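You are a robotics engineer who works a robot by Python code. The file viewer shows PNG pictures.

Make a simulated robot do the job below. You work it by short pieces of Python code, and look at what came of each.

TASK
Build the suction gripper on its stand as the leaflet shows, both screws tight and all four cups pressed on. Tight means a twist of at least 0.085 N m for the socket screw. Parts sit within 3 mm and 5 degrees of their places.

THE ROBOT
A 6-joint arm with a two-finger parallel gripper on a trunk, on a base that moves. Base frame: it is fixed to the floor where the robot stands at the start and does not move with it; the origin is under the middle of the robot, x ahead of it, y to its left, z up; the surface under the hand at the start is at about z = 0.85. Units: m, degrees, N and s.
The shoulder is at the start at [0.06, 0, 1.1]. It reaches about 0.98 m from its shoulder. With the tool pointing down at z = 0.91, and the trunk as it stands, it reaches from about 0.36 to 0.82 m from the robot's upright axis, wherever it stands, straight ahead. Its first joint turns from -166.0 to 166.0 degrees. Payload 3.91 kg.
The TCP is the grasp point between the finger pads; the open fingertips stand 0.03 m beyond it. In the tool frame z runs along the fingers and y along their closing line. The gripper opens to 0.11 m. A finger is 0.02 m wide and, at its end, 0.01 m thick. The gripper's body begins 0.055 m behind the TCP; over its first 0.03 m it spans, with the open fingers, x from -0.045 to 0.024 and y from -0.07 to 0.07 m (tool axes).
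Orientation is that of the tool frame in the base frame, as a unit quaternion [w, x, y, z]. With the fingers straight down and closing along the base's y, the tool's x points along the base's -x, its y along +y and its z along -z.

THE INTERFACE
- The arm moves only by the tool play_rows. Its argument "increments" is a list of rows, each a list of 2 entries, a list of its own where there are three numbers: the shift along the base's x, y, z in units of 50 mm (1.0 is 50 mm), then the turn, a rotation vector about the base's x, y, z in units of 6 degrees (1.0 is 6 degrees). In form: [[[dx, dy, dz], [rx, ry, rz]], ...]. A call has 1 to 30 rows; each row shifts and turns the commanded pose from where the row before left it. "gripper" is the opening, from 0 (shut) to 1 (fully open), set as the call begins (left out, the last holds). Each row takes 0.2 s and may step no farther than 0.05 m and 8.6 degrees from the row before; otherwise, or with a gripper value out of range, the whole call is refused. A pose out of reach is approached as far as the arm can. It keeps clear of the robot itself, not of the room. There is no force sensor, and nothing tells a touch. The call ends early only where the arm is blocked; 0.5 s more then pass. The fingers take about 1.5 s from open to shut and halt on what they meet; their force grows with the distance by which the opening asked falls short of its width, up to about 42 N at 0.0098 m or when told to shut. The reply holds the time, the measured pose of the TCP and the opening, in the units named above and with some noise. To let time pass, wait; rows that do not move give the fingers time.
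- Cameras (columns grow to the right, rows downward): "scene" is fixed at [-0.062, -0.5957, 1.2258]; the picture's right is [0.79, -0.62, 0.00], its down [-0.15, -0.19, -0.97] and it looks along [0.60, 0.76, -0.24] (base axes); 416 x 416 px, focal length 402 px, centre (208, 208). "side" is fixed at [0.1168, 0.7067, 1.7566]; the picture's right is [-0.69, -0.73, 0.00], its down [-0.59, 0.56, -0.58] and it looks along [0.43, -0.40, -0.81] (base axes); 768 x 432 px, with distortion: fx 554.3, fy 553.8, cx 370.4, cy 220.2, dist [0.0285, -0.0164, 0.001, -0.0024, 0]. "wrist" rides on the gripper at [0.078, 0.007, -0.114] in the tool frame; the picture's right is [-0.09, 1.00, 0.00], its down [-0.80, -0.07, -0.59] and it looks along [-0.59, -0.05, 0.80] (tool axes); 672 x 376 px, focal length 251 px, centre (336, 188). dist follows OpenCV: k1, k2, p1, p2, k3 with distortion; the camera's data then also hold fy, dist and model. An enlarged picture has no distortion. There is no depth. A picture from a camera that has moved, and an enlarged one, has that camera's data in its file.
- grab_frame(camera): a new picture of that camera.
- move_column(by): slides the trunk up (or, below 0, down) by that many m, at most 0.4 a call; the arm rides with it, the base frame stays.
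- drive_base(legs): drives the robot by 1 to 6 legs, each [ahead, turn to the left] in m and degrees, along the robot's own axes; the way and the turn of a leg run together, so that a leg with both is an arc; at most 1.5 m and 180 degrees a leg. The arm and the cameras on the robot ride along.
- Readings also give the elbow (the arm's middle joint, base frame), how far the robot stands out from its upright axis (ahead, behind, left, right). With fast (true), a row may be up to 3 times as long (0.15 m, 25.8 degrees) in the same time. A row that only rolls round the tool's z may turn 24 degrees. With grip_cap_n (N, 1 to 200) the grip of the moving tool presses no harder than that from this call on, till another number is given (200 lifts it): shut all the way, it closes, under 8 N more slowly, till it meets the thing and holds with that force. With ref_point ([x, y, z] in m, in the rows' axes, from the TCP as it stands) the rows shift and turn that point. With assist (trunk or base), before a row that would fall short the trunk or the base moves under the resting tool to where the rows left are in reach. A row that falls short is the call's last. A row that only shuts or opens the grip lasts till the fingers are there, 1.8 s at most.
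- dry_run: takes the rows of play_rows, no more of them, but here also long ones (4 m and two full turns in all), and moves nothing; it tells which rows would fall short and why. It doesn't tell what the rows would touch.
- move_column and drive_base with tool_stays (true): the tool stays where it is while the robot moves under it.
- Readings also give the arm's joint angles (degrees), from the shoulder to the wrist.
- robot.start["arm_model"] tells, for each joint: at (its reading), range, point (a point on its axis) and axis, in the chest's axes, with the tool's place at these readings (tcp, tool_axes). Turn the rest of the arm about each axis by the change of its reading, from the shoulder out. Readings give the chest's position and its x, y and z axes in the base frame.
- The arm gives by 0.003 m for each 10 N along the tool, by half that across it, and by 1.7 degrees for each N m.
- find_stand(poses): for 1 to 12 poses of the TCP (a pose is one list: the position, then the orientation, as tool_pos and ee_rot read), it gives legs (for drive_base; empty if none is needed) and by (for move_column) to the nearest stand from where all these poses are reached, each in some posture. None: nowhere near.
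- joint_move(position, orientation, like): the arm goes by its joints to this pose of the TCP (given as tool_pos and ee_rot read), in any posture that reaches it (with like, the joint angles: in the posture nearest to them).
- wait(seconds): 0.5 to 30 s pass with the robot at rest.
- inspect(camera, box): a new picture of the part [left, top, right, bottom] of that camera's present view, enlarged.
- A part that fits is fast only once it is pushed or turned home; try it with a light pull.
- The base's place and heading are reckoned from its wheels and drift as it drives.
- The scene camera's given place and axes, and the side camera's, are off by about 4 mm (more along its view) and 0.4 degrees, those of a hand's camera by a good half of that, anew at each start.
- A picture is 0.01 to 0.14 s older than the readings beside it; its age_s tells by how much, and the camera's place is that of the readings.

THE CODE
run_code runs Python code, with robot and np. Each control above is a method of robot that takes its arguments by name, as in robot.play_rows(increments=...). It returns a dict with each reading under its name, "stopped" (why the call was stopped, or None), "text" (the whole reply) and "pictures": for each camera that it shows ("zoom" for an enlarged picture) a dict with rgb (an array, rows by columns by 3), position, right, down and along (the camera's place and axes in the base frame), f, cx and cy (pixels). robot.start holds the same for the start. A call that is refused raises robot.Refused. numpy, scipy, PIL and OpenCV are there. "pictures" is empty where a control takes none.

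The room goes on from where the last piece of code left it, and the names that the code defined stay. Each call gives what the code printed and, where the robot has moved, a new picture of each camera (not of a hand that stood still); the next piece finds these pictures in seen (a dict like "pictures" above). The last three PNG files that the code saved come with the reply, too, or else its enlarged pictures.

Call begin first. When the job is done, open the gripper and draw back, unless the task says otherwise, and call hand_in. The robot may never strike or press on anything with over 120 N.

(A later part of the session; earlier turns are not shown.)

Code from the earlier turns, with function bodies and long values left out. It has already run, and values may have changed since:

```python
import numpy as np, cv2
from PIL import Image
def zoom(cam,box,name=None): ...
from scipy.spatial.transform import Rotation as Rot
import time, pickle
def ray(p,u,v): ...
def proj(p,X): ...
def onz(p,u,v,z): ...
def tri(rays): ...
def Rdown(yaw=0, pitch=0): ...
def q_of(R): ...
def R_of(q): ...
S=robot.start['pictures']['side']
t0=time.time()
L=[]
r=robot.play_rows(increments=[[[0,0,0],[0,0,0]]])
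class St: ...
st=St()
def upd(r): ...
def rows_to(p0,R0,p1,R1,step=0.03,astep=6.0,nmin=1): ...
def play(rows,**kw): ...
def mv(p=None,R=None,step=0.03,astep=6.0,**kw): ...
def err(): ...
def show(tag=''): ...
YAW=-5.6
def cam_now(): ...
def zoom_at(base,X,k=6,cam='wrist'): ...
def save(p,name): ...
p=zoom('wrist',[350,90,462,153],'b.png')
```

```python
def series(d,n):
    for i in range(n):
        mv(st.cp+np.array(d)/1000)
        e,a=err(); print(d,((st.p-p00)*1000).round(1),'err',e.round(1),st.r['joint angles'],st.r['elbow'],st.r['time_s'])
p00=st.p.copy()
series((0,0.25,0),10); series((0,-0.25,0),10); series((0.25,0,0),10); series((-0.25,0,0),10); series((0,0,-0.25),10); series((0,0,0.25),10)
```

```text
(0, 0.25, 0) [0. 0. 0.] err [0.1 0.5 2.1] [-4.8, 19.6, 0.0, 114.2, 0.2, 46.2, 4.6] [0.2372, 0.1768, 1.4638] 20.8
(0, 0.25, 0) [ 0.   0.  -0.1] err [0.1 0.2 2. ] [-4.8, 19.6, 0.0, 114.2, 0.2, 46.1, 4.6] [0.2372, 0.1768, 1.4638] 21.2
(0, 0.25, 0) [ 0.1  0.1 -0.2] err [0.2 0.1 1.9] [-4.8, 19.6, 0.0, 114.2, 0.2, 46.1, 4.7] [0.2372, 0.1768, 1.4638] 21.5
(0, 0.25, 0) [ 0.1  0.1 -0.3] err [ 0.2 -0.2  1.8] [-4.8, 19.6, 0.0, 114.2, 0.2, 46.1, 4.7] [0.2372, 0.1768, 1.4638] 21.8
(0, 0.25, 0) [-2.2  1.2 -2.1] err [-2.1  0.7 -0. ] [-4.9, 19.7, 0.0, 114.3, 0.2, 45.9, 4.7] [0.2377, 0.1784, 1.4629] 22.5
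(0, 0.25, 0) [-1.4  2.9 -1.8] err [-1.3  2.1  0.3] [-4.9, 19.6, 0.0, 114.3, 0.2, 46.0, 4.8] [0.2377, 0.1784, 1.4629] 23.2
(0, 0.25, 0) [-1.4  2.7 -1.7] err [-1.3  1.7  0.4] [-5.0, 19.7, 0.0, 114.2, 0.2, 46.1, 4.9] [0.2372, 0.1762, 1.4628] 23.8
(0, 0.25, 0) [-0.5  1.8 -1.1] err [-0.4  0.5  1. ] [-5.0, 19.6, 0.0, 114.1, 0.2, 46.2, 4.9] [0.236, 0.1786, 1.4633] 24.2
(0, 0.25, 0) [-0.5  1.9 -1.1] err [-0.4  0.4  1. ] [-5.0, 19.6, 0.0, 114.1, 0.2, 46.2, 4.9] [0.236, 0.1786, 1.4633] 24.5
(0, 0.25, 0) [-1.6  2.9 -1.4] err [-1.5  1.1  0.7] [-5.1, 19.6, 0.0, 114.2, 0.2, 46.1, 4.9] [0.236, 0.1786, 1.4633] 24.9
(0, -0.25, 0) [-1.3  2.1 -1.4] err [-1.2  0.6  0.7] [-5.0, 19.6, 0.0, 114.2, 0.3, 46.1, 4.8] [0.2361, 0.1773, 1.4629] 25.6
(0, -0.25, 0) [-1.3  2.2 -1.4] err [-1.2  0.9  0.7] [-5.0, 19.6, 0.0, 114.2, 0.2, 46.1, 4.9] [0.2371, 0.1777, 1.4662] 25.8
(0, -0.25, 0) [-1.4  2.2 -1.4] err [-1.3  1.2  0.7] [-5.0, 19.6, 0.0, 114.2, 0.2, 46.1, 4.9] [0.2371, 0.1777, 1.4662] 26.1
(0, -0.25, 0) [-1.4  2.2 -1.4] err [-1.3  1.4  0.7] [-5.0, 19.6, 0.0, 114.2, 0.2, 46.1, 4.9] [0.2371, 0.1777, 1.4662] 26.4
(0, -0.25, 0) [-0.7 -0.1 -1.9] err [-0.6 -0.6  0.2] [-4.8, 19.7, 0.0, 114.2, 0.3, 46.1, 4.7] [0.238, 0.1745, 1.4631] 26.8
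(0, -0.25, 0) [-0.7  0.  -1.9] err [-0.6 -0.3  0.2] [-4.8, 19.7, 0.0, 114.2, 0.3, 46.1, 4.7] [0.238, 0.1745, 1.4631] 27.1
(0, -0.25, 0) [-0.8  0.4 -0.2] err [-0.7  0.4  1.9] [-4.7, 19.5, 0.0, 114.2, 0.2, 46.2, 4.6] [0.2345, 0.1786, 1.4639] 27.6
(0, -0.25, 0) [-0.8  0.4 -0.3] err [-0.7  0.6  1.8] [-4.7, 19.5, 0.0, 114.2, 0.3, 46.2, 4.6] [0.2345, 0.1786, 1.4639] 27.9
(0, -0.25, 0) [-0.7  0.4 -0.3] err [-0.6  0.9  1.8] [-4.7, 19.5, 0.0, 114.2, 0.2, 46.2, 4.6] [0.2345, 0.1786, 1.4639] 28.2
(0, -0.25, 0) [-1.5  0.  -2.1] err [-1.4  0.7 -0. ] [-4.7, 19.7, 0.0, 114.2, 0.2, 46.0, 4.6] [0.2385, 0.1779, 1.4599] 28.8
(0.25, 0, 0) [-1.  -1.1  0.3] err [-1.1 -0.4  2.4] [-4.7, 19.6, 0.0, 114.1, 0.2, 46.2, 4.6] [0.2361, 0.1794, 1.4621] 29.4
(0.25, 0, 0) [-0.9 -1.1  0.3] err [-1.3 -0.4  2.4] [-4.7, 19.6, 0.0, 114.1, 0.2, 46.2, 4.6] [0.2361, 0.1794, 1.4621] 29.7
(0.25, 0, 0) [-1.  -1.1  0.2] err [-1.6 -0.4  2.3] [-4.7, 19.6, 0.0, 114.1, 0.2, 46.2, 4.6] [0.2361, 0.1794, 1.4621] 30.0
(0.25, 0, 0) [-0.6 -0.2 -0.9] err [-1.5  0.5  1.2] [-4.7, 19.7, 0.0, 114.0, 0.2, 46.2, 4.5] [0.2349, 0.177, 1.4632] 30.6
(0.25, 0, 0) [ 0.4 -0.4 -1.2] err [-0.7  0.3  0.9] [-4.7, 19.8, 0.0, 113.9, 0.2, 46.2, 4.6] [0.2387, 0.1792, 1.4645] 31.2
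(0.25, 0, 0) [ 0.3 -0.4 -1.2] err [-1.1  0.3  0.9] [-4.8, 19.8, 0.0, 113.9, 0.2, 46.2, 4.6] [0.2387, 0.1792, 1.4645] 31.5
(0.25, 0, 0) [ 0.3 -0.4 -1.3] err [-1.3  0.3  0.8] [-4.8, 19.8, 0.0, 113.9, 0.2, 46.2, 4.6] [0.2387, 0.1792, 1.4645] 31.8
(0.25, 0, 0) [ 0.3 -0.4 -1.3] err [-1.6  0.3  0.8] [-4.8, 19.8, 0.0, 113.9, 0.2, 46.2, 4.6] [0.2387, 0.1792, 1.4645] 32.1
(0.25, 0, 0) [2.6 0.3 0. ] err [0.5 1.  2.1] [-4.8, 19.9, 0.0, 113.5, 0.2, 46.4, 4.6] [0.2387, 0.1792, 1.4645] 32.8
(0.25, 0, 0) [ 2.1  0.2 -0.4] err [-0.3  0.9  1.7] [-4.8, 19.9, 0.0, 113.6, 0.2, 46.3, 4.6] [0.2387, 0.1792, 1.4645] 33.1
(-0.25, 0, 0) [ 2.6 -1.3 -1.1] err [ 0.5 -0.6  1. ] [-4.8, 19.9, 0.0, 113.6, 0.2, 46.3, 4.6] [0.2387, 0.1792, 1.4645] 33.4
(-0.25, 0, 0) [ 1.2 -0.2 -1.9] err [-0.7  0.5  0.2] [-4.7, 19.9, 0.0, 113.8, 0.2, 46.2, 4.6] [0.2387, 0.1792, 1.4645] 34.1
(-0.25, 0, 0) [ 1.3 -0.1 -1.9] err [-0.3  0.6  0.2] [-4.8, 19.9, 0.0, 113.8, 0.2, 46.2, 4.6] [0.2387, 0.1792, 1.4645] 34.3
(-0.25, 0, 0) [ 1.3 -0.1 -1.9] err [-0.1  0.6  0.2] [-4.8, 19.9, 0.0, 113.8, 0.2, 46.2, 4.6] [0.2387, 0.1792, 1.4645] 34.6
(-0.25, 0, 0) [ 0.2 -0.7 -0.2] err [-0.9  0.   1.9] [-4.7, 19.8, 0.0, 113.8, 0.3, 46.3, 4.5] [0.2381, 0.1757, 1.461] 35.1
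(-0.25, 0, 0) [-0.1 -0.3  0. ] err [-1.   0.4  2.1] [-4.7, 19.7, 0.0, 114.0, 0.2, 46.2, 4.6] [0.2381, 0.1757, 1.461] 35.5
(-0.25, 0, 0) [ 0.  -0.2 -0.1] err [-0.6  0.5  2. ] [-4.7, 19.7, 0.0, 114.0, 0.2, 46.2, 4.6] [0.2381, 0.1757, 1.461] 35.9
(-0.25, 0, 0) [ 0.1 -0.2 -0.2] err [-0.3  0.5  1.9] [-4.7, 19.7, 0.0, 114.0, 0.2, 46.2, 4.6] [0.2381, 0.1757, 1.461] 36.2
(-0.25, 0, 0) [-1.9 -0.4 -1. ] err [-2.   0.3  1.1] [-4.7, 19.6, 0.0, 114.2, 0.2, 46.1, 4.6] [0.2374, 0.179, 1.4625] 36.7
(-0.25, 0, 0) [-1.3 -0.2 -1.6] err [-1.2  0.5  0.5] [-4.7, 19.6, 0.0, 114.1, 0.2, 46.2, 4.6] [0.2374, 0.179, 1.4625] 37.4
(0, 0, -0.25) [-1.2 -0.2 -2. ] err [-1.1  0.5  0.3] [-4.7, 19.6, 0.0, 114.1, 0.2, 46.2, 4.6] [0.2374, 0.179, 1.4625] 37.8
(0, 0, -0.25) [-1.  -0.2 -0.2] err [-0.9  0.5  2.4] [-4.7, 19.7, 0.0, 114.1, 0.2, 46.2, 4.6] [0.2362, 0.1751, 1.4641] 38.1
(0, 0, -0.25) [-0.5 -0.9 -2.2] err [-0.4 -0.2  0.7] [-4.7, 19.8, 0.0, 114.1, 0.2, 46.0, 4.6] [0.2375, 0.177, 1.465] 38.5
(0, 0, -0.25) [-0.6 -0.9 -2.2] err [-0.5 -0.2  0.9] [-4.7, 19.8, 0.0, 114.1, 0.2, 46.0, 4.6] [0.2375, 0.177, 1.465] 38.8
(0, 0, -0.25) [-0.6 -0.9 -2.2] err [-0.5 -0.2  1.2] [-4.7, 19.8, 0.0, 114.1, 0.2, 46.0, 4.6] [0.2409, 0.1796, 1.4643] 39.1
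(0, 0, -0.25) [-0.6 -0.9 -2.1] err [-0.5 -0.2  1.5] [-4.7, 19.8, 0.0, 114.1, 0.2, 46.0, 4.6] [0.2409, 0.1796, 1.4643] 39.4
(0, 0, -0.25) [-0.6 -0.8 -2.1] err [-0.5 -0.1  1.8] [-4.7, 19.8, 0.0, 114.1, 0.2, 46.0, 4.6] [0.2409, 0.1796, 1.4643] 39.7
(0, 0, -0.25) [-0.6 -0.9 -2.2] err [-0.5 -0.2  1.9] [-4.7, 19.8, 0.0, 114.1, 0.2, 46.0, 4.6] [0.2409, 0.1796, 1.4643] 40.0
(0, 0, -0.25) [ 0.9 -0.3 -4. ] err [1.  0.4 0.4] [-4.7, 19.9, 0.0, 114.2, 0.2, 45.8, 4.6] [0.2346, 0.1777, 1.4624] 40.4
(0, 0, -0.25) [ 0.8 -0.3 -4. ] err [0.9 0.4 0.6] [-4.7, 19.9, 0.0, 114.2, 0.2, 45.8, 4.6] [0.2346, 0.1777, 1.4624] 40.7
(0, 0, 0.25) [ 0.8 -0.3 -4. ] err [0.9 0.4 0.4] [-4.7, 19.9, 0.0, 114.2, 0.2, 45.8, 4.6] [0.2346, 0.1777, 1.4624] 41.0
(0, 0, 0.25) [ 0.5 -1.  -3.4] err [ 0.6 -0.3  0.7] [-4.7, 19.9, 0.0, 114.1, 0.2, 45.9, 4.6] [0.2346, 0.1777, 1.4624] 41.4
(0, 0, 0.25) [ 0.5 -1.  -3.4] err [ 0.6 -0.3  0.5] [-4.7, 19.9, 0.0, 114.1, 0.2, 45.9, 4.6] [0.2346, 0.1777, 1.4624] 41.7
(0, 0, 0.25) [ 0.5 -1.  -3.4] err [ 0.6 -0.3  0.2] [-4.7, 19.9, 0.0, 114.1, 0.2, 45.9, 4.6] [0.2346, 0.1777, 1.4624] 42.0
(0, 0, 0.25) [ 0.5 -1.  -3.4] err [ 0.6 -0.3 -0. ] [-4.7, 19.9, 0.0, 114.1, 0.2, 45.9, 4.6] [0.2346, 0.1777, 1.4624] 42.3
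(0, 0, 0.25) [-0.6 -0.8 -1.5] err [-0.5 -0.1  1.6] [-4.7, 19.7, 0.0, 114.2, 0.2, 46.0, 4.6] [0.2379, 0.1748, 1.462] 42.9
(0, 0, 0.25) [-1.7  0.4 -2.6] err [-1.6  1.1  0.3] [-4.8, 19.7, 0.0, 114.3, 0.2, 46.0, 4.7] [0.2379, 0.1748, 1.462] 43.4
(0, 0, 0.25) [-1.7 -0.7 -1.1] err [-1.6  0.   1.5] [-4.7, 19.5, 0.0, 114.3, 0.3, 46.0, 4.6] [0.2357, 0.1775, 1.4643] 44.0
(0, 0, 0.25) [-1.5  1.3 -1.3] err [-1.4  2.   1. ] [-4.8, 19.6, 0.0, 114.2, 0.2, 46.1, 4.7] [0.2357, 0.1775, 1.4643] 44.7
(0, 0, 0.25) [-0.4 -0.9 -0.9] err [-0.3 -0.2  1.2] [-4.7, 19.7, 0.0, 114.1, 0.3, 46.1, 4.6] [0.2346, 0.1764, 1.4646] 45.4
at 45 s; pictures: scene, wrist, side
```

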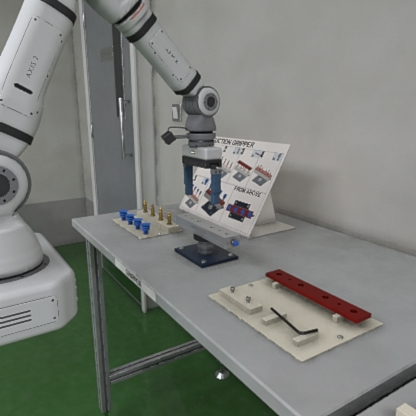

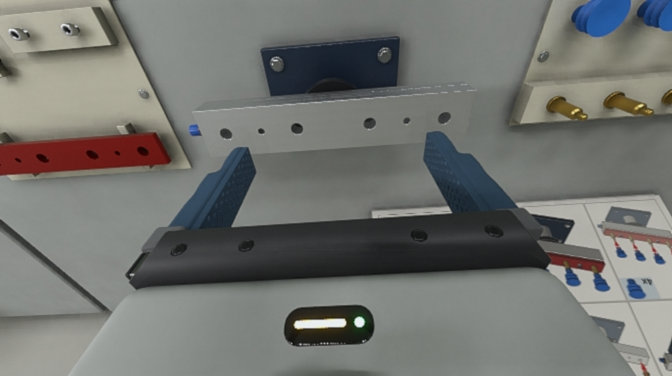

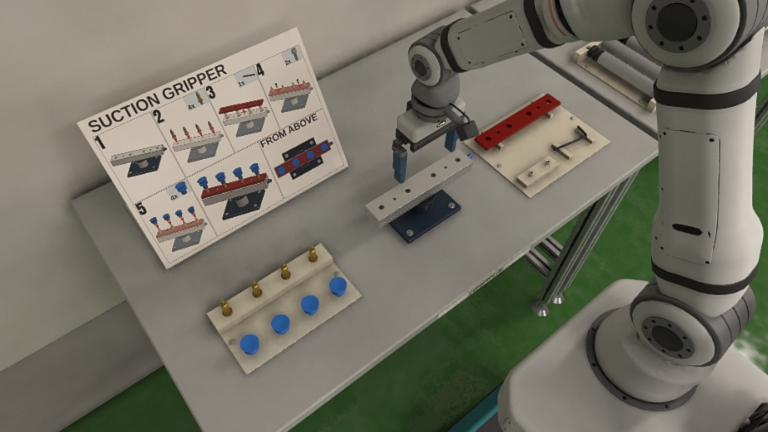

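```python
BOX=[280,95,392,158]
ref=zoom('wrist',BOX)
def gray(p): return cv2.cvtColor(p['rgb'],cv2.COLOR_RGB2GRAY).astype(np.float32)
def shift(g0,g1,box):
    l,t,r_,b=box
    T=g0[t:b,l:r_]
    m=cv2.matchTemplate(g1,T,cv2.TM_CCOEFF_NORMED)
    _,mx,_,(x,y)=cv2.minMaxLoc(m)
    def sub(a,b,c): return 0.5*(a-c)/(a-2*b+c)
    dx=sub(m[y,x-1],m[y,x],m[y,x+1]) if 0<x<m.shape[1]-1 else 0
    dy=sub(m[y-1,x],m[y,x],m[y+1,x]) if 0<y<m.shape[0]-1 else 0
    return np.array([x+dx-l,y+dy-t]),mx
g0=gray(ref)
uv0=np.array([103.,200.])
X0=onz(ref,*uv0,0.94)
c00=st.cp.copy();p00=st.p.copy()
def series2(d,n):
    for i in range(n):
        mv(st.cp+np.array(d)/1000)
        p=zoom('wrist',BOX)
        s,mx=shift(g0,gray(p),(53,150,153,250))
        X1=onz(ref,*(uv0+s),0.94)
        print('cmd',((st.cp-c00)*1000).round(2),'read',((st.p-p00)*1000).round(1),'camread',((p['position']-ref['position'])*1000).round(1),'img',(-(X1-X0)*1000).round(2)[:2],round(mx,2),p['along'])
series2((0,0.25,0),10); series2((0,-0.25,0),10); series2((0.25,0,0),10); series2((-0.25,0,0),10)
save(ref,'a.png')
```

```text
cmd [0.   0.25 0.  ] read [ 0.   0.1 -0.1] camread [-0.1  0.1 -0.1] img [-0.22  0.2 ] 0.99 [ 0.5862 -0.1053 -0.8032]
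cmd [0.  0.5 0. ] read [-0.1  0.1 -0.1] camread [-0.1  0.1 -0.1] img [-0.25  0.2 ] 1.0 [ 0.5862 -0.1053 -0.8032]
cmd [0.   0.75 0.  ] read [-1.   1.8  0.4] camread [-0.7  2.4 -0.2] img [-0.28  1.54] 0.99 [ 0.5859 -0.1068 -0.8033]
cmd [0. 1. 0.] read [-1.   1.7  0.3] camread [-0.8  2.3 -0.3] img [-0.39  1.58] 0.99 [ 0.5858 -0.1066 -0.8034]
cmd [0.   1.25 0.  ] read [-1.   1.7  0.3] camread [-0.7  2.3 -0.3] img [-0.38  1.61] 0.99 [ 0.5858 -0.1066 -0.8034]
cmd [0.  1.5 0. ] read [-1.   1.7  0.3] camread [-0.7  2.3 -0.3] img [-0.36  1.61] 0.99 [ 0.5858 -0.1066 -0.8034]
cmd [0.   1.75 0.  ] read [-0.3  3.2  0.2] camread [ 0.3  2.6 -0.3] img [-0.72  2.05] 0.99 [ 0.5851 -0.1047 -0.8042]
cmd [0. 2. 0.] read [-0.1  3.5  0.8] camread [1.2 3.3 0.9] img [-0.1   2.84] 1.0 [ 0.586  -0.1063 -0.8034]
cmd [0.   2.25 0.  ] read [-0.1  3.4  0.7] camread [1.2 3.2 0.9] img [-0.08  2.91] 1.0 [ 0.5859 -0.1061 -0.8034]
cmd [0.  2.5 0. ] read [-0.1  3.4  0.7] camread [1.2 3.2 0.9] img [-0.11  2.88] 1.0 [ 0.5859 -0.1061 -0.8034]
cmd [0.   2.25 0.  ] read [-0.1  3.4  0.7] camread [1.1 3.2 0.9] img [-0.12  2.88] 0.99 [ 0.5859 -0.1061 -0.8034]
cmd [0. 2. 0.] read [-1.2  3.2  0.3] camread [-0.1  2.8  0.6] img [-0.76  2.3 ] 0.99 [ 0.5846 -0.1053 -0.8044]
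cmd [0.   1.75 0.  ] read [-1.1  3.2  0.4] camread [-0.1  2.8  0.6] img [-0.7   2.19] 0.99 [ 0.5847 -0.1054 -0.8043]
cmd [0.  1.5 0. ] read [-1.1  3.2  0.4] camread [0.  2.8 0.6] img [-0.66  2.2 ] 0.99 [ 0.5848 -0.1054 -0.8043]
cmd [0.   1.25 0.  ] read [-1.2  1.8 -0.7] camread [-1.2  1.4 -0.5] img [-1.3   1.58] 0.99 [ 0.5861 -0.1047 -0.8034]
cmd [0. 1. 0.] read [-1.2  1.8 -0.6] camread [-1.2  1.4 -0.4] img [-1.27  1.5 ] 0.99 [ 0.5862 -0.1048 -0.8033]
cmd [0.   0.75 0.  ] read [ 0.5  1.1 -0.6] camread [0.5 1.2 1.2] img [0.2  0.74] 0.99 [ 0.5855 -0.1068 -0.8035]
cmd [0.  0.5 0. ] read [ 0.4  1.1 -0.7] camread [0.4 1.2 1.1] img [0.01 0.69] 0.99 [ 0.5853 -0.1069 -0.8037]
cmd [0.   0.25 0.  ] read [-0.7  0.4 -0.2] camread [-0.2  0.3  0.6] img [-0.67 -0.01] 0.99 [ 0.5858 -0.1055 -0.8036]
cmd [0. 0. 0.] read [-0.7  0.4 -0.4] camread [-0.2  0.3  0.4] img [-0.68  0.05] 0.99 [ 0.5857 -0.1055 -0.8036]
cmd [0.25 0.   0.  ] read [-0.7  0.4 -0.4] camread [-0.1  0.3  0.4] img [-0.67  0.05] 0.99 [ 0.5857 -0.1055 -0.8036]
cmd [0.5 0.  0. ] read [0.  1.2 0.2] camread [1.3 0.  0.8] img [ 0.39 -0.46] 1.0 [ 0.5854 -0.1052 -0.8039]
cmd [0.75 0.   0.  ] read [0.  1.2 0.1] camread [1.2 0.  0.7] img [ 0.16 -0.26] 0.99 [ 0.5853 -0.1052 -0.8039]
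cmd [1. 0. 0.] read [-0.1  1.3  0.1] camread [1.2 0.1 0.7] img [ 0.13 -0.25] 0.99 [ 0.5853 -0.1052 -0.8039]
cmd [1.25 0.   0.  ] read [-0.1  1.3  0.1] camread [1.2 0.1 0.7] img [ 0.15 -0.24] 0.99 [ 0.5853 -0.1052 -0.8039]
cmd [1.5 0.  0. ] read [-0.5  1.   1.3] camread [0.8 0.  0.8] img [0.93 0.57] 0.99 [ 0.586  -0.1055 -0.8034]
cmd [1.75 0.   0.  ] read [-0.8  0.6  1.2] camread [ 0.5 -0.4  0.7] img [0.63 0.19] 0.99 [ 0.586  -0.1054 -0.8034]
cmd [2. 0. 0.] read [-0.9  0.6  1.3] camread [ 0.5 -0.4  0.8] img [0.61 0.17] 0.99 [ 0.5861 -0.1054 -0.8034]
cmd [2.25 0.   0.  ] read [1.2 0.7 0.1] camread [ 1.8 -0.3 -0.1] img [ 1.51 -0.34] 0.99 [ 0.5862 -0.1069 -0.8031]
cmd [2.5 0.  0. ] read [ 1.3  1.9 -0.1] camread [3.2 0.3 0.9] img [2.57 0.21] 0.99 [ 0.5854 -0.1051 -0.8039]
cmd [2.25 0.   0.  ] read [ 0.8 -0.5  1.9] camread [ 2.9 -1.6  1.2] img [ 1.94 -0.5 ] 0.99 [ 0.5864 -0.1047 -0.8033]
cmd [2. 0. 0.] read [ 0.5  0.4 -0.9] camread [ 2.2  0.1 -0.1] img [1.13 0.12] 1.0 [ 0.5869 -0.1061 -0.8027]
cmd [1.75 0.   0.  ] read [ 0.5  0.4 -0.8] camread [ 2.3  0.1 -0.1] img [1.22 0.12] 0.99 [ 0.587  -0.1061 -0.8027]
cmd [1.5 0.  0. ] read [ 0.5  0.4 -0.8] camread [ 2.3  0.1 -0.1] img [1.25 0.12] 1.0 [ 0.587  -0.1061 -0.8027]
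cmd [1.25 0.   0.  ] read [ 0.5  0.5 -0.8] camread [ 2.3  0.2 -0.1] img [1.26 0.14] 1.0 [ 0.587  -0.1061 -0.8027]
cmd [1. 0. 0.] read [-1.2  0.6 -0.1] camread [ 0.3 -0.5  0.3] img [-0.29  0.11] 1.0 [ 0.5845 -0.1037 -0.8047]
cmd [0.75 0.   0.  ] read [-1.1  0.6 -0.1] camread [ 0.5 -0.5  0.3] img [-0.14  0.05] 1.0 [ 0.5846 -0.1037 -0.8046]
cmd [0.5 0.  0. ] read [-1.   0.6  0. ] camread [ 0.5 -0.5  0.3] img [-0.04  0.04] 0.99 [ 0.5847 -0.1037 -0.8046]
cmd [0.25 0.   0.  ] read [-0.3 -0.8  0.8] camread [-1.1 -0.6  2. ] img [-0.12 -0.85] 0.99 [ 0.5874 -0.1051 -0.8024]
cmd [0. 0. 0.] read [-1.5  0.7  0.1] camread [-0.9  0.8  1.3] img [-1.05 -0.16] 0.99 [ 0.5864 -0.1056 -0.8031]
at 60 s; pictures: scene, wrist, side, a.png
```

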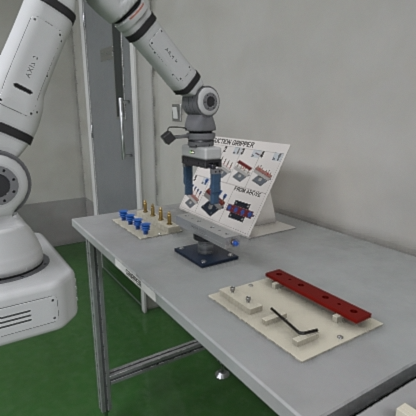

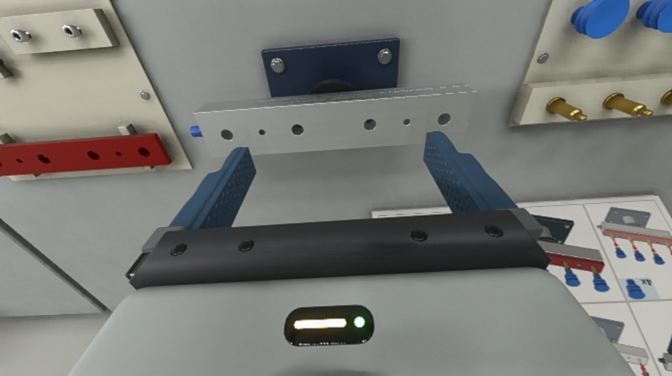

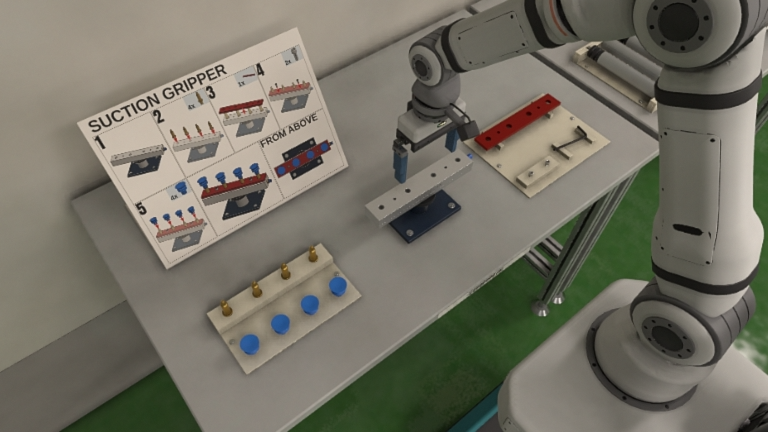

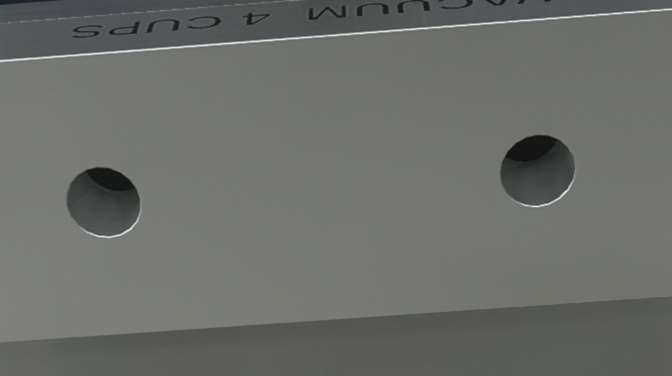

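```python
from scipy.ndimage import map_coordinates, gaussian_filter
from scipy.optimize import least_squares
def fit_circle(p,X,r,search=0.002,sign=1,iters=3,chan=None,angs=None,dbg=None):
    """horizontal circle at height X[2]; sign=+1: darker inside"""
    g=gaussian_filter(gray(p) if chan is None else chan,0.8)
    X=np.array(X,float); th=np.radians(np.arange(0,360,6) if angs is None else angs)
    for it in range(iters):
        rs=np.linspace(max(r-search,0.0003),r+search,81)
        P=X+np.stack([np.outer(np.cos(th),rs),np.outer(np.sin(th),rs),np.zeros((len(th),len(rs)))],-1)
        uv=proj(p,P.reshape(-1,3))
        I=map_coordinates(g,[uv[:,1]-0.5,uv[:,0]-0.5],order=1,mode='nearest').reshape(len(th),-1)
        G=np.gradient(I,axis=1)
        G=G*sign if sign else np.abs(G)
        k=G.argmax(1)
        pts=P[np.arange(len(th)),k][:,:2]
        f=lambda x:(np.linalg.norm(pts-x[:2],axis=1)-x[2])*1000
        s=least_squares(f,[X[0],X[1],r],loss='cauchy',f_scale=0.15,x_scale=1e-3)
        X[:2]=s.x[:2]; r=s.x[2]; search=max(search*0.5,0.0006)
    res=np.median(np.abs(f(s.x)))
    return X,r,res
def find_blob(p,X,r,win=0.008):
    # darkest disc near X on its plane
    g=gray(p); n=81; a=np.linspace(-win-r,win+r,n); xx,yy=np.meshgrid(a,a,indexing='ij')
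    P=np.array(X)+np.stack([xx,yy,0*xx],-1); uv=proj(p,P.reshape(-1,3))
    I=map_coordinates(g,[uv[:,1]-0.5,uv[:,0]-0.5],order=1,mode='nearest').reshape(n,n).astype(np.float32)
    s=a[1]-a[0]; m=int(1.35*r/s); b=np.arange(-m,m+1)*s; d=np.hypot(*np.meshgrid(b,b))
    T=(d>r).astype(np.float32)
    c=cv2.matchTemplate(I,T,cv2.TM_CCOEFF_NORMED); i,j=np.unravel_index(c.argmax(),c.shape)
    return P[i+m,j+m],c.max()
def draw(p,pts=(),circles=(),col=(255,255,0)):
    im=p['rgb'].copy()
    for X in pts:
        u,v=proj(p,X); cv2.drawMarker(im,(int(round(u-.5)),int(round(v-.5))),col,cv2.MARKER_CROSS,9,1)
    for X,r in circles:
        th=np.linspace(0,2*np.pi,60); uv=proj(p,np.array(X)+r*np.stack([np.cos(th),np.sin(th),0*th],-1))
        cv2.polylines(im,[np.round((uv-.5)*16).astype(np.int32)],True,col,1,cv2.LINE_AA,4)
    return im
b=cam_now()
H0=[onz(b,*uv,0.94) for uv in [(227,135),(262,132),(298,129),(370,124),(406,122),(444,119)]]
print(np.array(H0))
p=zoom('wrist',BOX)
for X in (H0[2],H0[3]): print(fit_circle(p,X,0.005))
for dz in (-0.005,-0.005,-0.001,-0.001,0.012):
    r=upd(robot.move_column(by=dz)); st.cp=st.cp+[0,0,dz]; show()
    p=zoom('wrist',BOX)
    A=[fit_circle(p,find_blob(p,X,0.005)[0],0.005) for X in (H0[2],H0[3])]
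    uv=[proj(p,a[0]) for a in A]
    # same reading of the camera as the reference, shifted only in z
    q=dict(p); 
    for k in ('right','down','along'): q[k]=b[k]
    q['position']=b['position']+[0,0,st.cp[2]-c00[2]]
    print([ (onz(q,*w,0.94)*1000).round(2) for w in uv], p['position'])
save(draw(p,circles=[(a[0],a[1]) for a in A]),'a.png')
```

```text
[[0.5277 0.0783 0.94  ]
 [0.5306 0.1096 0.94  ]
 [0.5337 0.1412 0.94  ]
 [0.5406 0.203  0.94  ]
 [0.5444 0.2334 0.94  ]
 [0.5476 0.2651 0.94  ]]
(array([0.5345, 0.1406, 0.94  ]), np.float64(0.005266285247262152), np.float64(0.02982373394178669))
(array([0.5413, 0.2029, 0.94  ]), np.float64(0.005252842186850183), np.float64(0.028453982108581858))
 p [0.5287 0.1753 1.0259] err mm [-2.3  1.8  1.9] deg [ 0.23 -0.01  0.21] gap 0.11 t 61.1
[array([534.34, 140.6 , 940.  ]), array([541.05, 202.84, 940.  ])] [0.4534 0.1887 1.1399]
 p [0.5298 0.173  1.0206] err mm [-1.2 -0.5  1.6] deg [ 0.22 -0.13  0.21] gap 0.11 t 61.8
[array([533.91, 140.58, 940.  ]), array([540.64, 202.82, 940.  ])] [0.4533 0.1877 1.1355]
 p [0.5292 0.1727 1.0191] err mm [-1.8 -0.8  1.1] deg [ 0.22 -0.13  0.21] gap 0.11 t 62.5
[array([533.67, 140.52, 940.  ]), array([540.39, 202.77, 940.  ])] [0.4545 0.1887 1.1334]
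 p [0.5307 0.174  1.0174] err mm [-0.3  0.5  0.4] deg [ 0.23 -0.01  0.21] gap 0.11 t 63.1
[array([533.96, 140.4 , 940.  ]), array([540.7 , 202.83, 940.  ])] [0.454  0.1876 1.1326]
 p [0.5297 0.1748 1.0308] err mm [-1.3  1.3  1.8] deg [ 0.22 -0.13  0.21] gap 0.11 t 63.9
[array([534.33, 139.74, 940.  ]), array([541.06, 202.16, 940.  ])] [0.4526 0.1888 1.1442]
at 64 s; pictures: scene, wrist, side, a.png
```

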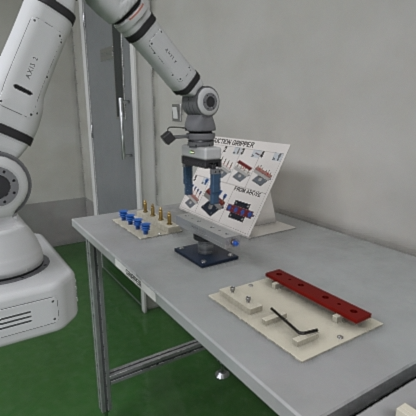

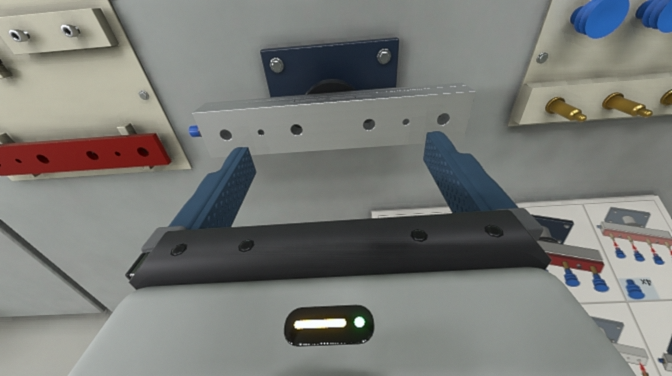

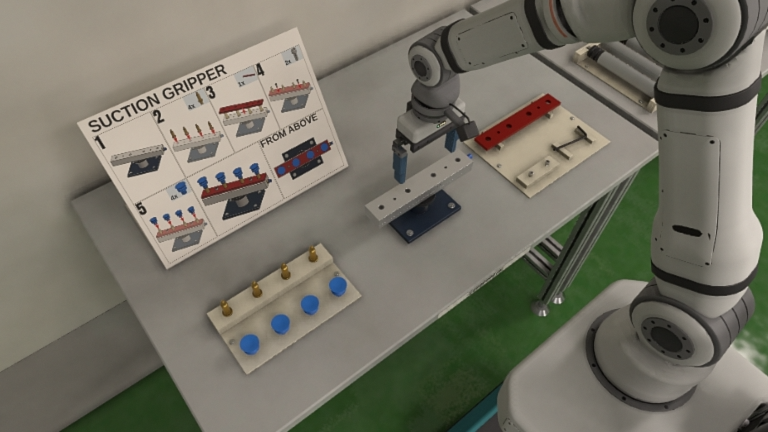

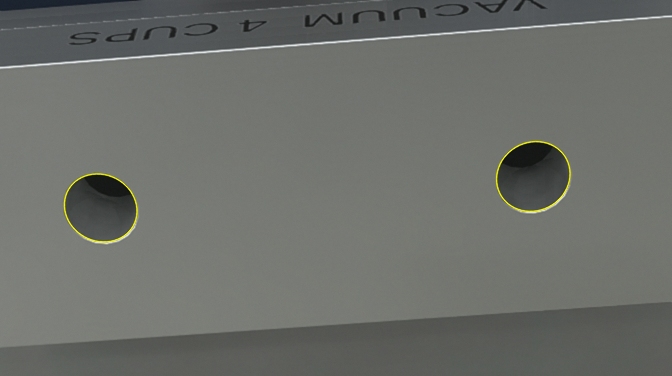

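```python
def mvs(p=None,R=None,**kw):
    r=mv(p,R,**kw)
    return r
HR=[0.00525,0.0029,0.00525,0.00525,0.0029,0.00525]
Hest=np.array(H0)
views=[]
def meta(p): return {k:v for k,v in p.items() if k!='rgb'}
def grabview(targets,radii,k=4,win=0.007):
    upd(robot.wait(seconds=0.5))
    b=cam_now(); obs=[]; done=set()
    uv=proj(b,targets)
    for i,X in enumerate(targets):
        if i in done or not(15<uv[i,0]<657 and 15<uv[i,1]<200): continue
        grp=[j for j in range(len(targets)) if j not in done and abs(uv[j,0]-uv[i,0])<672/k*0.7 and abs(uv[j,1]-uv[i,1])<376/k*0.55]
        p=zoom_at(b,np.mean(targets[grp],0),k)
        for j in grp:
            done.add(j)
            u,v=proj(p,targets[j])
            if not(30<u<640 and 30<v<345): continue
            X0,sc=find_blob(p,targets[j],radii[j],win)
            X1,r1,res=fit_circle(p,X0,radii[j],0.0012)
            if sc>0.6 and res<0.08 and abs(r1/radii[j]-1)<0.12:
                u,v=proj(p,X1); obs.append((j,(u-p['cx'])/p['f'],(v-p['cy'])/p['f'],r1))
    return dict(cp=st.cp.copy(),cR=st.cR,p=st.p.copy(),R=st.R,cam=meta(b),obs=obs)
plan=[([0.55,0.172,1.03],0,0),([0.56,0.14,1.0],0,0),([0.56,0.21,1.0],0,0),([0.54,0.172,1.09],0,0),([0.55,0.15,1.02],40,0),([0.54,0.18,1.02],90,0),([0.53,0.18,1.03],135,0),([0.54,0.22,1.04],80,0),
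      ([0.55,0.19,1.02],-40,0),([0.54,0.16,1.02],-90,0),([0.53,0.16,1.03],-135,0),([0.54,0.12,1.04],-80,0),([0.55,0.17,1.03],0,-20),([0.53,0.17,1.04],0,15),([0.59,0.17,1.04],0,0)]
for P,yaw,pit in plan:
    mv(P,Rdown(YAW+yaw,pit),astep=8)
    v=grabview(Hest,HR); views.append(v); show(str((yaw,pit))); print('   ',[(o[0],round(o[3]*1000,2)) for o in v['obs']])
```

```text
(0, 0) p [0.5482 0.1721 1.0331] err mm [-1.8  0.1  3.1] deg [ 0.22 -0.13  0.21] gap 0.11 t 65.0
    [(0, np.float64(5.26)), (1, np.float64(2.93)), (2, np.float64(5.21)), (3, np.float64(5.21)), (4, np.float64(2.93)), (5, np.float64(5.2))]
(0, 0) p [0.5584 0.1411 1.0009] err mm [-1.6  1.1  0.9] deg [ 0.22 -0.13  0.21] gap 0.11 t 66.3
    [(0, np.float64(5.24)), (1, np.float64(2.94)), (2, np.float64(5.19)), (3, np.float64(5.18)), (4, np.float64(2.89)), (5, np.float64(5.18))]
(0, 0) p [0.56   0.2102 1.0012] err mm [0.  0.2 1.2] deg [ 0.22 -0.13  0.21] gap 0.11 t 67.7
    [(0, np.float64(5.26)), (1, np.float64(2.93)), (2, np.float64(5.23)), (3, np.float64(5.22)), (4, np.float64(2.92)), (5, np.float64(5.21))]
(0, 0) p [0.5389 0.1733 1.0924] err mm [-1.1  1.3  2.4] deg [ 0.22 -0.13  0.21] gap 0.11 t 69.5
    [(0, np.float64(5.25)), (1, np.float64(2.94)), (2, np.float64(5.22)), (3, np.float64(5.22)), (4, np.float64(2.96)), (5, np.float64(5.2))]
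(40, 0) p [0.5484 0.151  1.0219] err mm [-1.6  1.   1.9] deg [0.08 0.14 0.04] gap 0.11 t 71.4
    [(0, np.float64(5.26)), (1, np.float64(2.92)), (2, np.float64(5.24)), (3, np.float64(5.23)), (4, np.float64(2.9))]
(90, 0) p [0.5405 0.1803 1.0214] err mm [0.5 0.3 1.4] deg [-0.24  0.09  0.17] gap 0.11 t 73.6
    [(2, np.float64(5.23)), (3, np.float64(5.21)), (4, np.float64(2.89))]
(135, 0) p [0.5293 0.1809 1.0314] err mm [-0.7  0.9  1.4] deg [-0.26 -0.01  0.03] gap 0.11 t 75.7
    [(1, np.float64(3.0)), (2, np.float64(5.3)), (3, np.float64(5.26)), (4, np.float64(2.93)), (5, np.float64(5.22))]
(80, 0) p [0.5387 0.2192 1.0407] err mm [-1.3 -0.8  0.7] deg [0.14 0.39 0.07] gap 0.11 t 77.9
    [(3, np.float64(5.22)), (4, np.float64(2.92)), (5, np.float64(5.21))]
(-40, 0) p [0.5501 0.1901 1.0216] err mm [0.1 0.1 1.6] deg [ 0.27 -0.24  0.06] gap 0.11 t 81.8
    [(1, np.float64(2.91)), (2, np.float64(5.24)), (3, np.float64(5.21)), (4, np.float64(2.9)), (5, np.float64(5.23))]
(-90, 0) p [0.5403 0.1614 1.0215] err mm [0.3 1.4 1.5] deg [ 0.32 -0.18  0.41] gap 0.11 t 84.2
    [(0, np.float64(5.28)), (1, np.float64(2.97)), (2, np.float64(5.31)), (3, np.float64(5.3))]
(-135, 0) p [0.5302 0.1598 1.0321] err mm [ 0.2 -0.2  2.1] deg [-0.11 -0.04  0.22] gap 0.11 t 86.3
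    [(0, np.float64(5.35)), (1, np.float64(2.96)), (2, np.float64(5.31)), (3, np.float64(5.34)), (4, np.float64(3.02))]
(-80, 0) p [0.5398 0.12   1.0407] err mm [-0.2  0.   0.7] deg [-0.08 -0.08  0.06] gap 0.11 t 88.7
    [(0, np.float64(5.26)), (1, np.float64(2.93)), (2, np.float64(5.27))]
(0, -20) p [0.5483 0.1706 1.0314] err mm [-1.7  0.6  1.4] deg [0.2  0.18 0.09] gap 0.11 t 91.8
    [(1, np.float64(2.95)), (2, np.float64(5.23)), (3, np.float64(5.2)), (4, np.float64(2.92))]
(0, 15) p [0.5288 0.1702 1.0429] err mm [-1.2  0.2  2.9] deg [0.15 0.27 0.19] gap 0.11 t 93.7
    [(0, np.float64(5.21)), (1, np.float64(2.88)), (2, np.float64(5.21)), (3, np.float64(5.18)), (4, np.float64(2.87)), (5, np.float64(5.18))]
(0, 0) p [0.5894 0.1717 1.0423] err mm [-0.6  1.7  2.3] deg [ 0.22 -0.13  0.1 ] gap 0.11 t 95.1
    [(0, np.float64(5.3)), (1, np.float64(2.98)), (2, np.float64(5.26)), (3, np.float64(5.23)), (4, np.float64(2.91)), (5, np.float64(5.24))]
at 95 s; pictures: scene, wrist, side, 279_zoom.png, 283_zoom.png, 284_zoom.png
```

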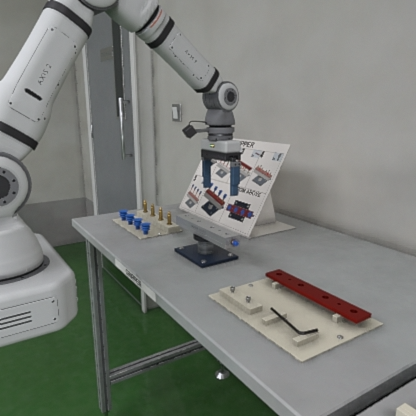

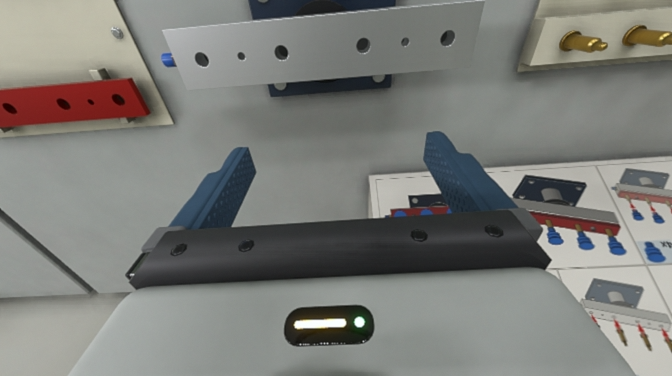

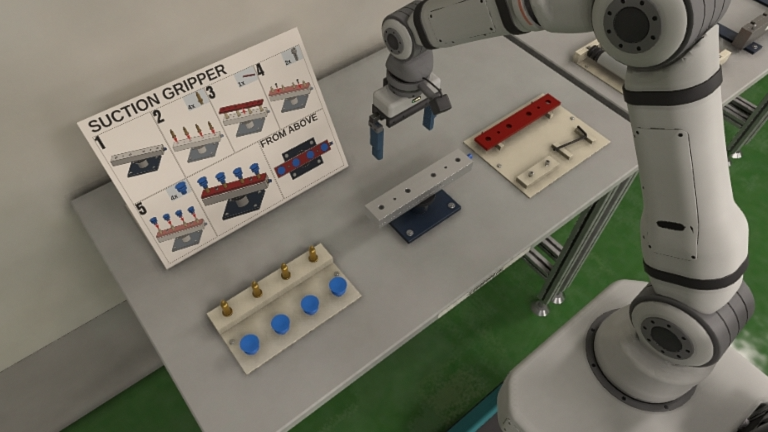

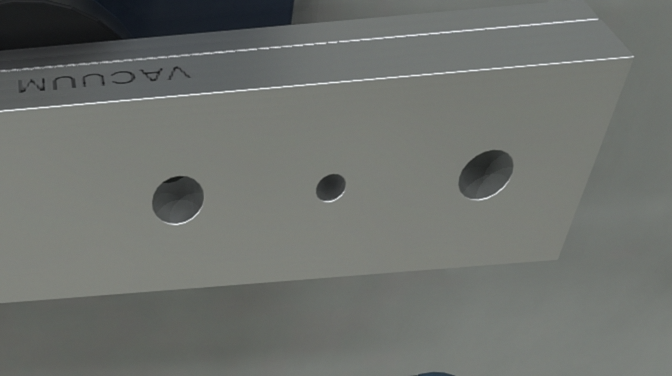

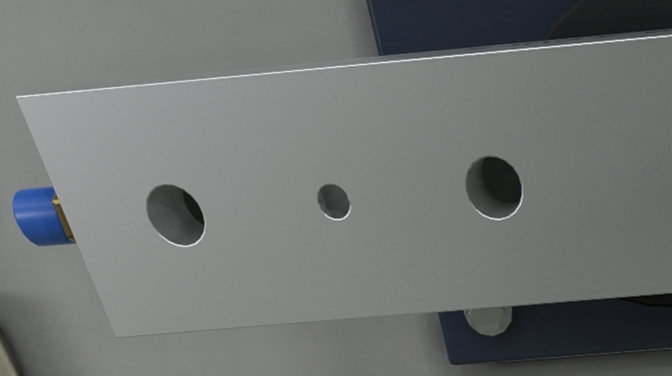

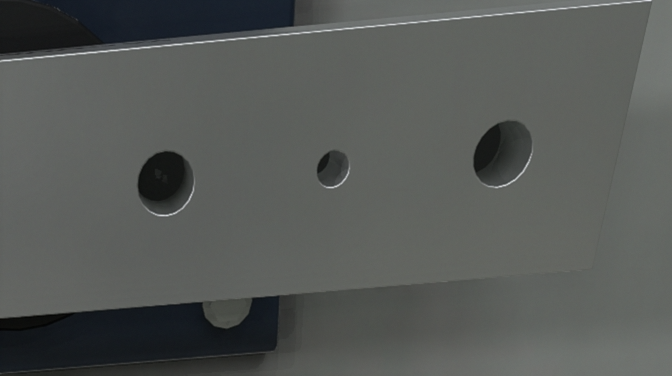

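```python
def camR(c): return Rot.from_matrix(np.stack([c['right'],c['down'],c['along']],1))
# nominal mount as reported
Tn=np.mean([v['R'].inv().apply(v['cam']['position']-v['p']) for v in views],0)
Rn=Rot.concatenate([v['R'].inv()*camR(v['cam']) for v in views]).mean()
print(Tn,np.std([v['R'].inv().apply(v['cam']['position']-v['p']) for v in views],0)*1000)
print(Rn.as_matrix().T,np.std([(Rn.inv()*v['R'].inv()*camR(v['cam'])).as_rotvec(degrees=True) for v in views],0))
HK=np.array([-1.5,-1,-0.5,0.5,1,1.5])
def holes_of(m): return m[:3]+np.outer(HK*m[4],[-np.sin(m[3]),np.cos(m[3]),0])
def ba_res(x,ret=False):
    m=x[:5]; T=Tn+x[5:8]; Rm=Rn*Rot.from_rotvec(x[8:11]); bias=x[11:14]; rb=x[14:17]; Hs=holes_of(m); out=[];pix=[]
    for i,v in enumerate(views):
        d=x[17+6*i:23+6*i]; p=v['p']+d[:3]; R=Rot.from_rotvec(d[3:])*v['R']
        out+=list(d[:3]/0.0006)+list(d[3:]/np.radians(0.12))
        out+=list((p+R.apply(Tn)-v['cam']['position'])/0.0006)+list(((R*Rn)*camR(v['cam']).inv()).as_rotvec()/np.radians(0.07))
        out+=list((p-v['cp']-bias)/0.0006)+list(((R*v['cR'].inv()).as_rotvec()-rb)/np.radians(0.2))
        c=p+R.apply(T); Rc=R*Rm
        for j,a,b_,_ in v['obs']:
            q=Rc.inv().apply(Hs[j]-c); e=[(q[0]/q[2]-a)*1500,(q[1]/q[2]-b_)*1500]; out+=list(np.array(e)/0.6); pix+=e
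    out+=list(x[5:8]/0.003)+list(x[8:11]/np.radians(0.3))
    return (np.array(out),np.array(pix)) if ret else np.array(out)
x0=np.r_[0.5375,0.172,0.94,np.radians(-6),0.0627,np.zeros(12+6*len(views))]
s=least_squares(ba_res,x0,x_scale=1e-3)
x=s.x; cov=np.linalg.inv(s.jac.T@s.jac); sd=np.sqrt(np.diag(cov))
print('manifold',x[:3],np.degrees(x[3]),x[4],'sd',sd[:5]*1000)
print('mount dT mm',x[5:8]*1000,sd[5:8]*1000,'dR deg',np.degrees(x[8:11]),np.degrees(sd[8:11]))
print('bias',x[11:14]*1000,np.degrees(x[14:17]))
o,pix=ba_res(x,True);print('rms',np.sqrt(np.mean(o**2)),'pix',np.sqrt(np.mean(pix**2)))
for i,v in enumerate(views):
    d=x[17+6*i:23+6*i]; print('true-read',(d[:3]*1000).round(2),'true-cmd',((v['p']+d[:3]-v['cp'])*1000).round(2), (Rot.from_rotvec(d[3:])*v['R']*v['cR'].inv()).as_rotvec(degrees=True).round(2))
Tm=Tn+x[5:8]; Rm=Rn*Rot.from_rotvec(x[8:11]); Man=x[:5].copy(); Hs=holes_of(Man); print(Hs)
```

```text
[ 0.0772  0.0071 -0.1143] [0.8585 0.688  0.694 ]
[[-0.0881  0.9961  0.0003]
 [-0.8009 -0.0706 -0.5946]
 [-0.5922 -0.0526  0.804 ]] [0.0676 0.081  0.0748]
manifold [0.5391 0.1695 0.9355] -6.115329742553967 0.06390520188064912 sd [0.1304 0.1307 0.8848 2.7655 0.1943]
mount dT mm [ 1.403  -0.8374  0.0871] [0.3517 0.2691 0.9286] dR deg [-0.1783  0.0184 -0.0196] [0.0795 0.1026 0.1288]
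bias [-0.7064  0.8556  1.7051] [ 0.0933 -0.0002  0.1549]
rms 0.5595716531295181 pix 0.13382600493506702
true-read [ 0.03  0.82 -0.77] true-cmd [-1.77  0.92  2.33] [ 0.14 -0.14  0.19]
true-read [ 0.44 -0.12 -0.13] true-cmd [-1.16  0.98  0.77] [ 0.13 -0.05  0.19]
true-read [ 0.   -0.03  0.6 ] true-cmd [0.   0.17 1.8 ] [ 0.16 -0.14  0.21]
true-read [ 0.05 -0.19 -0.01] true-cmd [-1.05  1.11  2.39] [ 0.21 -0.09  0.22]
true-read [ 0.18 -0.16 -0.41] true-cmd [-1.42  0.84  1.49] [0.15 0.17 0.05]
true-read [-0.25  0.46 -0.01] true-cmd [0.25 0.76 1.39] [-0.19  0.2   0.17]
true-read [-0.07  0.36  0.24] true-cmd [-0.77  1.26  1.64] [-0.25 -0.   -0.03]
true-read [0.51 1.45 0.25] true-cmd [-0.79  0.65  0.95] [0.17 0.36 0.14]
true-read [-0.75  0.8  -0.33] true-cmd [-0.65  0.9   1.27] [ 0.28 -0.2   0.07]
true-read [-0.53 -0.47  0.47] true-cmd [-0.23  0.93  1.97] [ 0.25 -0.22  0.37]
true-read [-0.27  0.95  0.01] true-cmd [-0.07  0.75  2.11] [-0.15 -0.03  0.22]
true-read [0.07 0.74 0.21] true-cmd [-0.13  0.74  0.91] [ 0.08 -0.08  0.12]
true-read [0.61 0.   0.71] true-cmd [-1.09  0.6   2.11] [0.14 0.08 0.13]
true-read [ 0.46  0.28 -0.51] true-cmd [-0.74  0.48  2.39] [0.18 0.22 0.14]
true-read [-0.37  0.04 -0.24] true-cmd [-0.97  1.74  2.06] [ 0.12 -0.08  0.14]
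[[0.5289 0.0742 0.9355]
 [0.5323 0.106  0.9355]
 [0.5357 0.1378 0.9355]
 [0.5425 0.2013 0.9355]
 [0.5459 0.2331 0.9355]
 [0.5494 0.2649 0.9355]]
at 95 s; pictures: none, as the robot has not moved
```

```python
st.cp=st.cp+x[11:14]; st.cR=Rot.from_rotvec(x[14:17])*st.cR
YAW=float(np.degrees(Man[3]))
def fix(p,tp=None,tR=None):
    """camera data of a wrist picture from the best guess of the tool pose"""
    if tR is None:
        Rc=camR(p)*Rn.inv()
        tR=Rot.concatenate([Rc,Rc,st.R]).mean()
    if tp is None:
        pc=p['position']-tR.apply(Tn)
        tp=(pc+st.p+st.cp)/3 if np.linalg.norm(st.cp-st.p)<0.0025 else (pc+st.p)/2
    M=(tR*Rm).as_matrix(); q=dict(p)
    q.update(position=tp+tR.apply(Tm),right=M[:,0],down=M[:,1],along=M[:,2],tp=tp,tR=tR)
    return q
def toolcam(p):
    M=Rm.as_matrix(); q=dict(p); q.update(position=Tm.copy(),right=M[:,0],down=M[:,1],along=M[:,2]); return q
def grip(g,cap=None,n=1):
    kw={} if cap is None else dict(grip_cap_n=cap)
    r=upd(robot.play_rows(increments=[[[0,0,0],[0,0,0]]]*n,gripper=float(min(max(g/0.11,0),1)),**kw)); return r
mv([0.50,0.17,1.03],Rdown(YAW))
grip(0.012); upd(robot.wait(seconds=0.5)); show()
b=cam_now(); tb=toolcam(b)
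p=toolcam(zoom_at(tb,[0,0,0.022],5))
pts=[[sx*0.01,sy*st.gap/2,0.03] for sx in(-1,1) for sy in (-1,1)]+[[0.01,sy*st.gap/2,0.02] for sy in (-1,1)]
save(draw(p,pts),'a.png')
sS=robot.grab_frame(camera='side')['pictures']['side']; sC=robot.grab_frame(camera='scene')['pictures']['scene']
save(zoom_at(sC,st.p,5,'scene'),'b.png'); save(zoom_at(sS,st.p,5,'side'),'c.png')
```

```text
p [0.4988 0.1669 1.0306] err mm [-1.2 -3.1  0.6] deg [0.   0.   0.16] gap 0.012 t 98.8
at 99 s; pictures: scene, wrist, side, a.png, b.png, c.png
```

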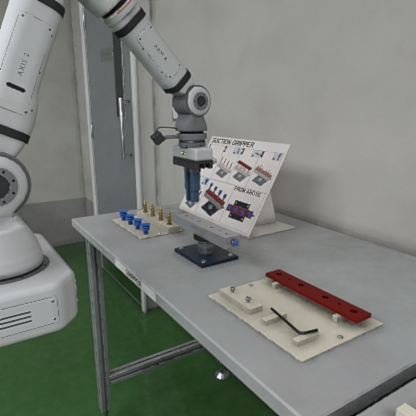

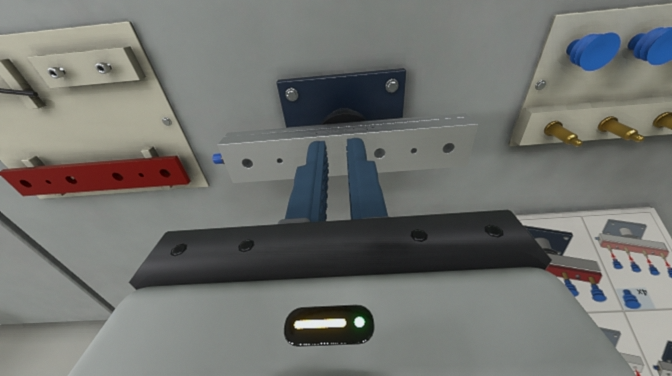

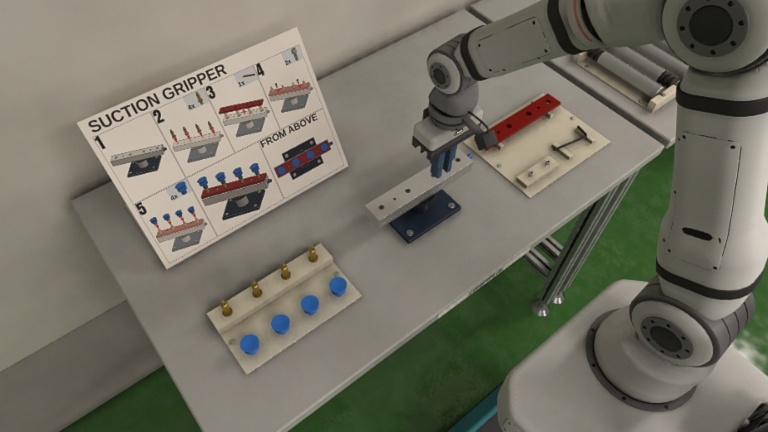

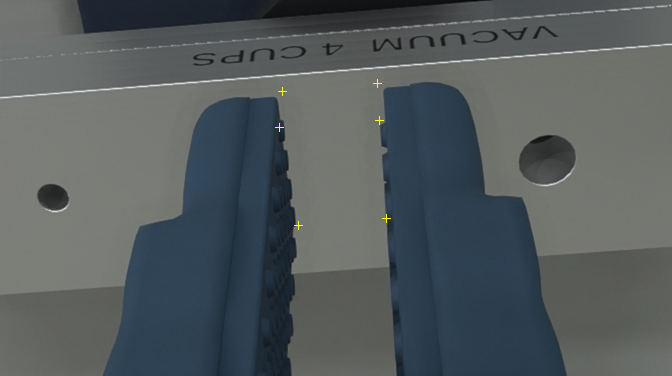

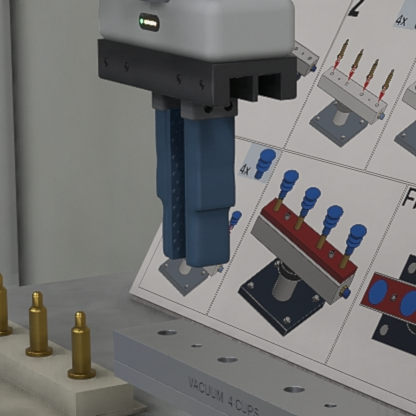

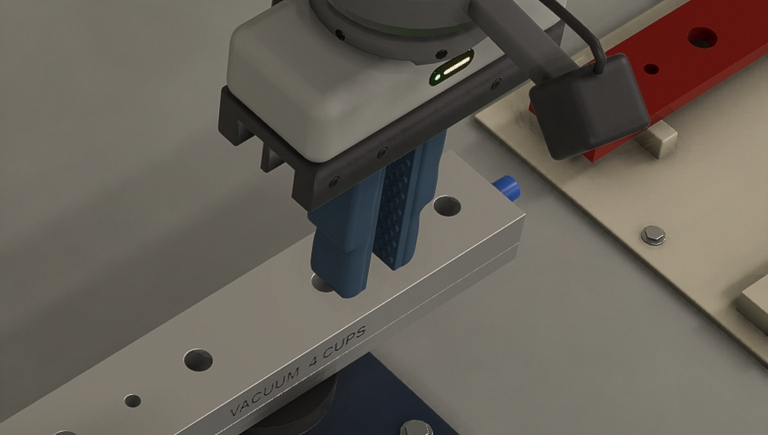

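```python
print('leaflet foot',onz(S,168,268,0.85),onz(S,348,166,0.85))
mv([0.50,0.3,1.05],gripper=1.0)
mv([0.56,0.5,0.99]); upd(robot.wait(seconds=0.5)); show()
b=fix(cam_now())
ST0=np.array([[0.5831,0.4113,0.912],[0.5886,0.4706,0.912],[0.5943,0.5293,0.912],[0.6002,0.5891,0.912]])+[0.002,-0.005,0]
CU0=np.array([[0.5041,0.4187,0.885],[0.51,0.4781,0.885],[0.5156,0.5375,0.885],[0.5224,0.5964,0.885]])+[0.002,-0.005,0]
save(zoom_at(sC,ST0[1]-[0,0,0.02],12,'scene'),'a.png')
save(zoom_at(sC,CU0[1]-[0,0.02,0.015],12,'scene'),'b.png')
save(zoom_at(b,ST0[1:3].mean(0)-[0,0,0.015],4),'c.png')
```

```text
leaflet foot [0.7731 0.6127 0.85  ] [0.7308 0.1944 0.85  ]
 p [0.5589 0.5006 0.9908] err mm [-1.1  0.6  0.8] deg [ 0.11 -0.01  0.16] gap 0.1099 t 102.8
at 103 s; pictures: scene, wrist, side, a.png, b.png, c.png
```

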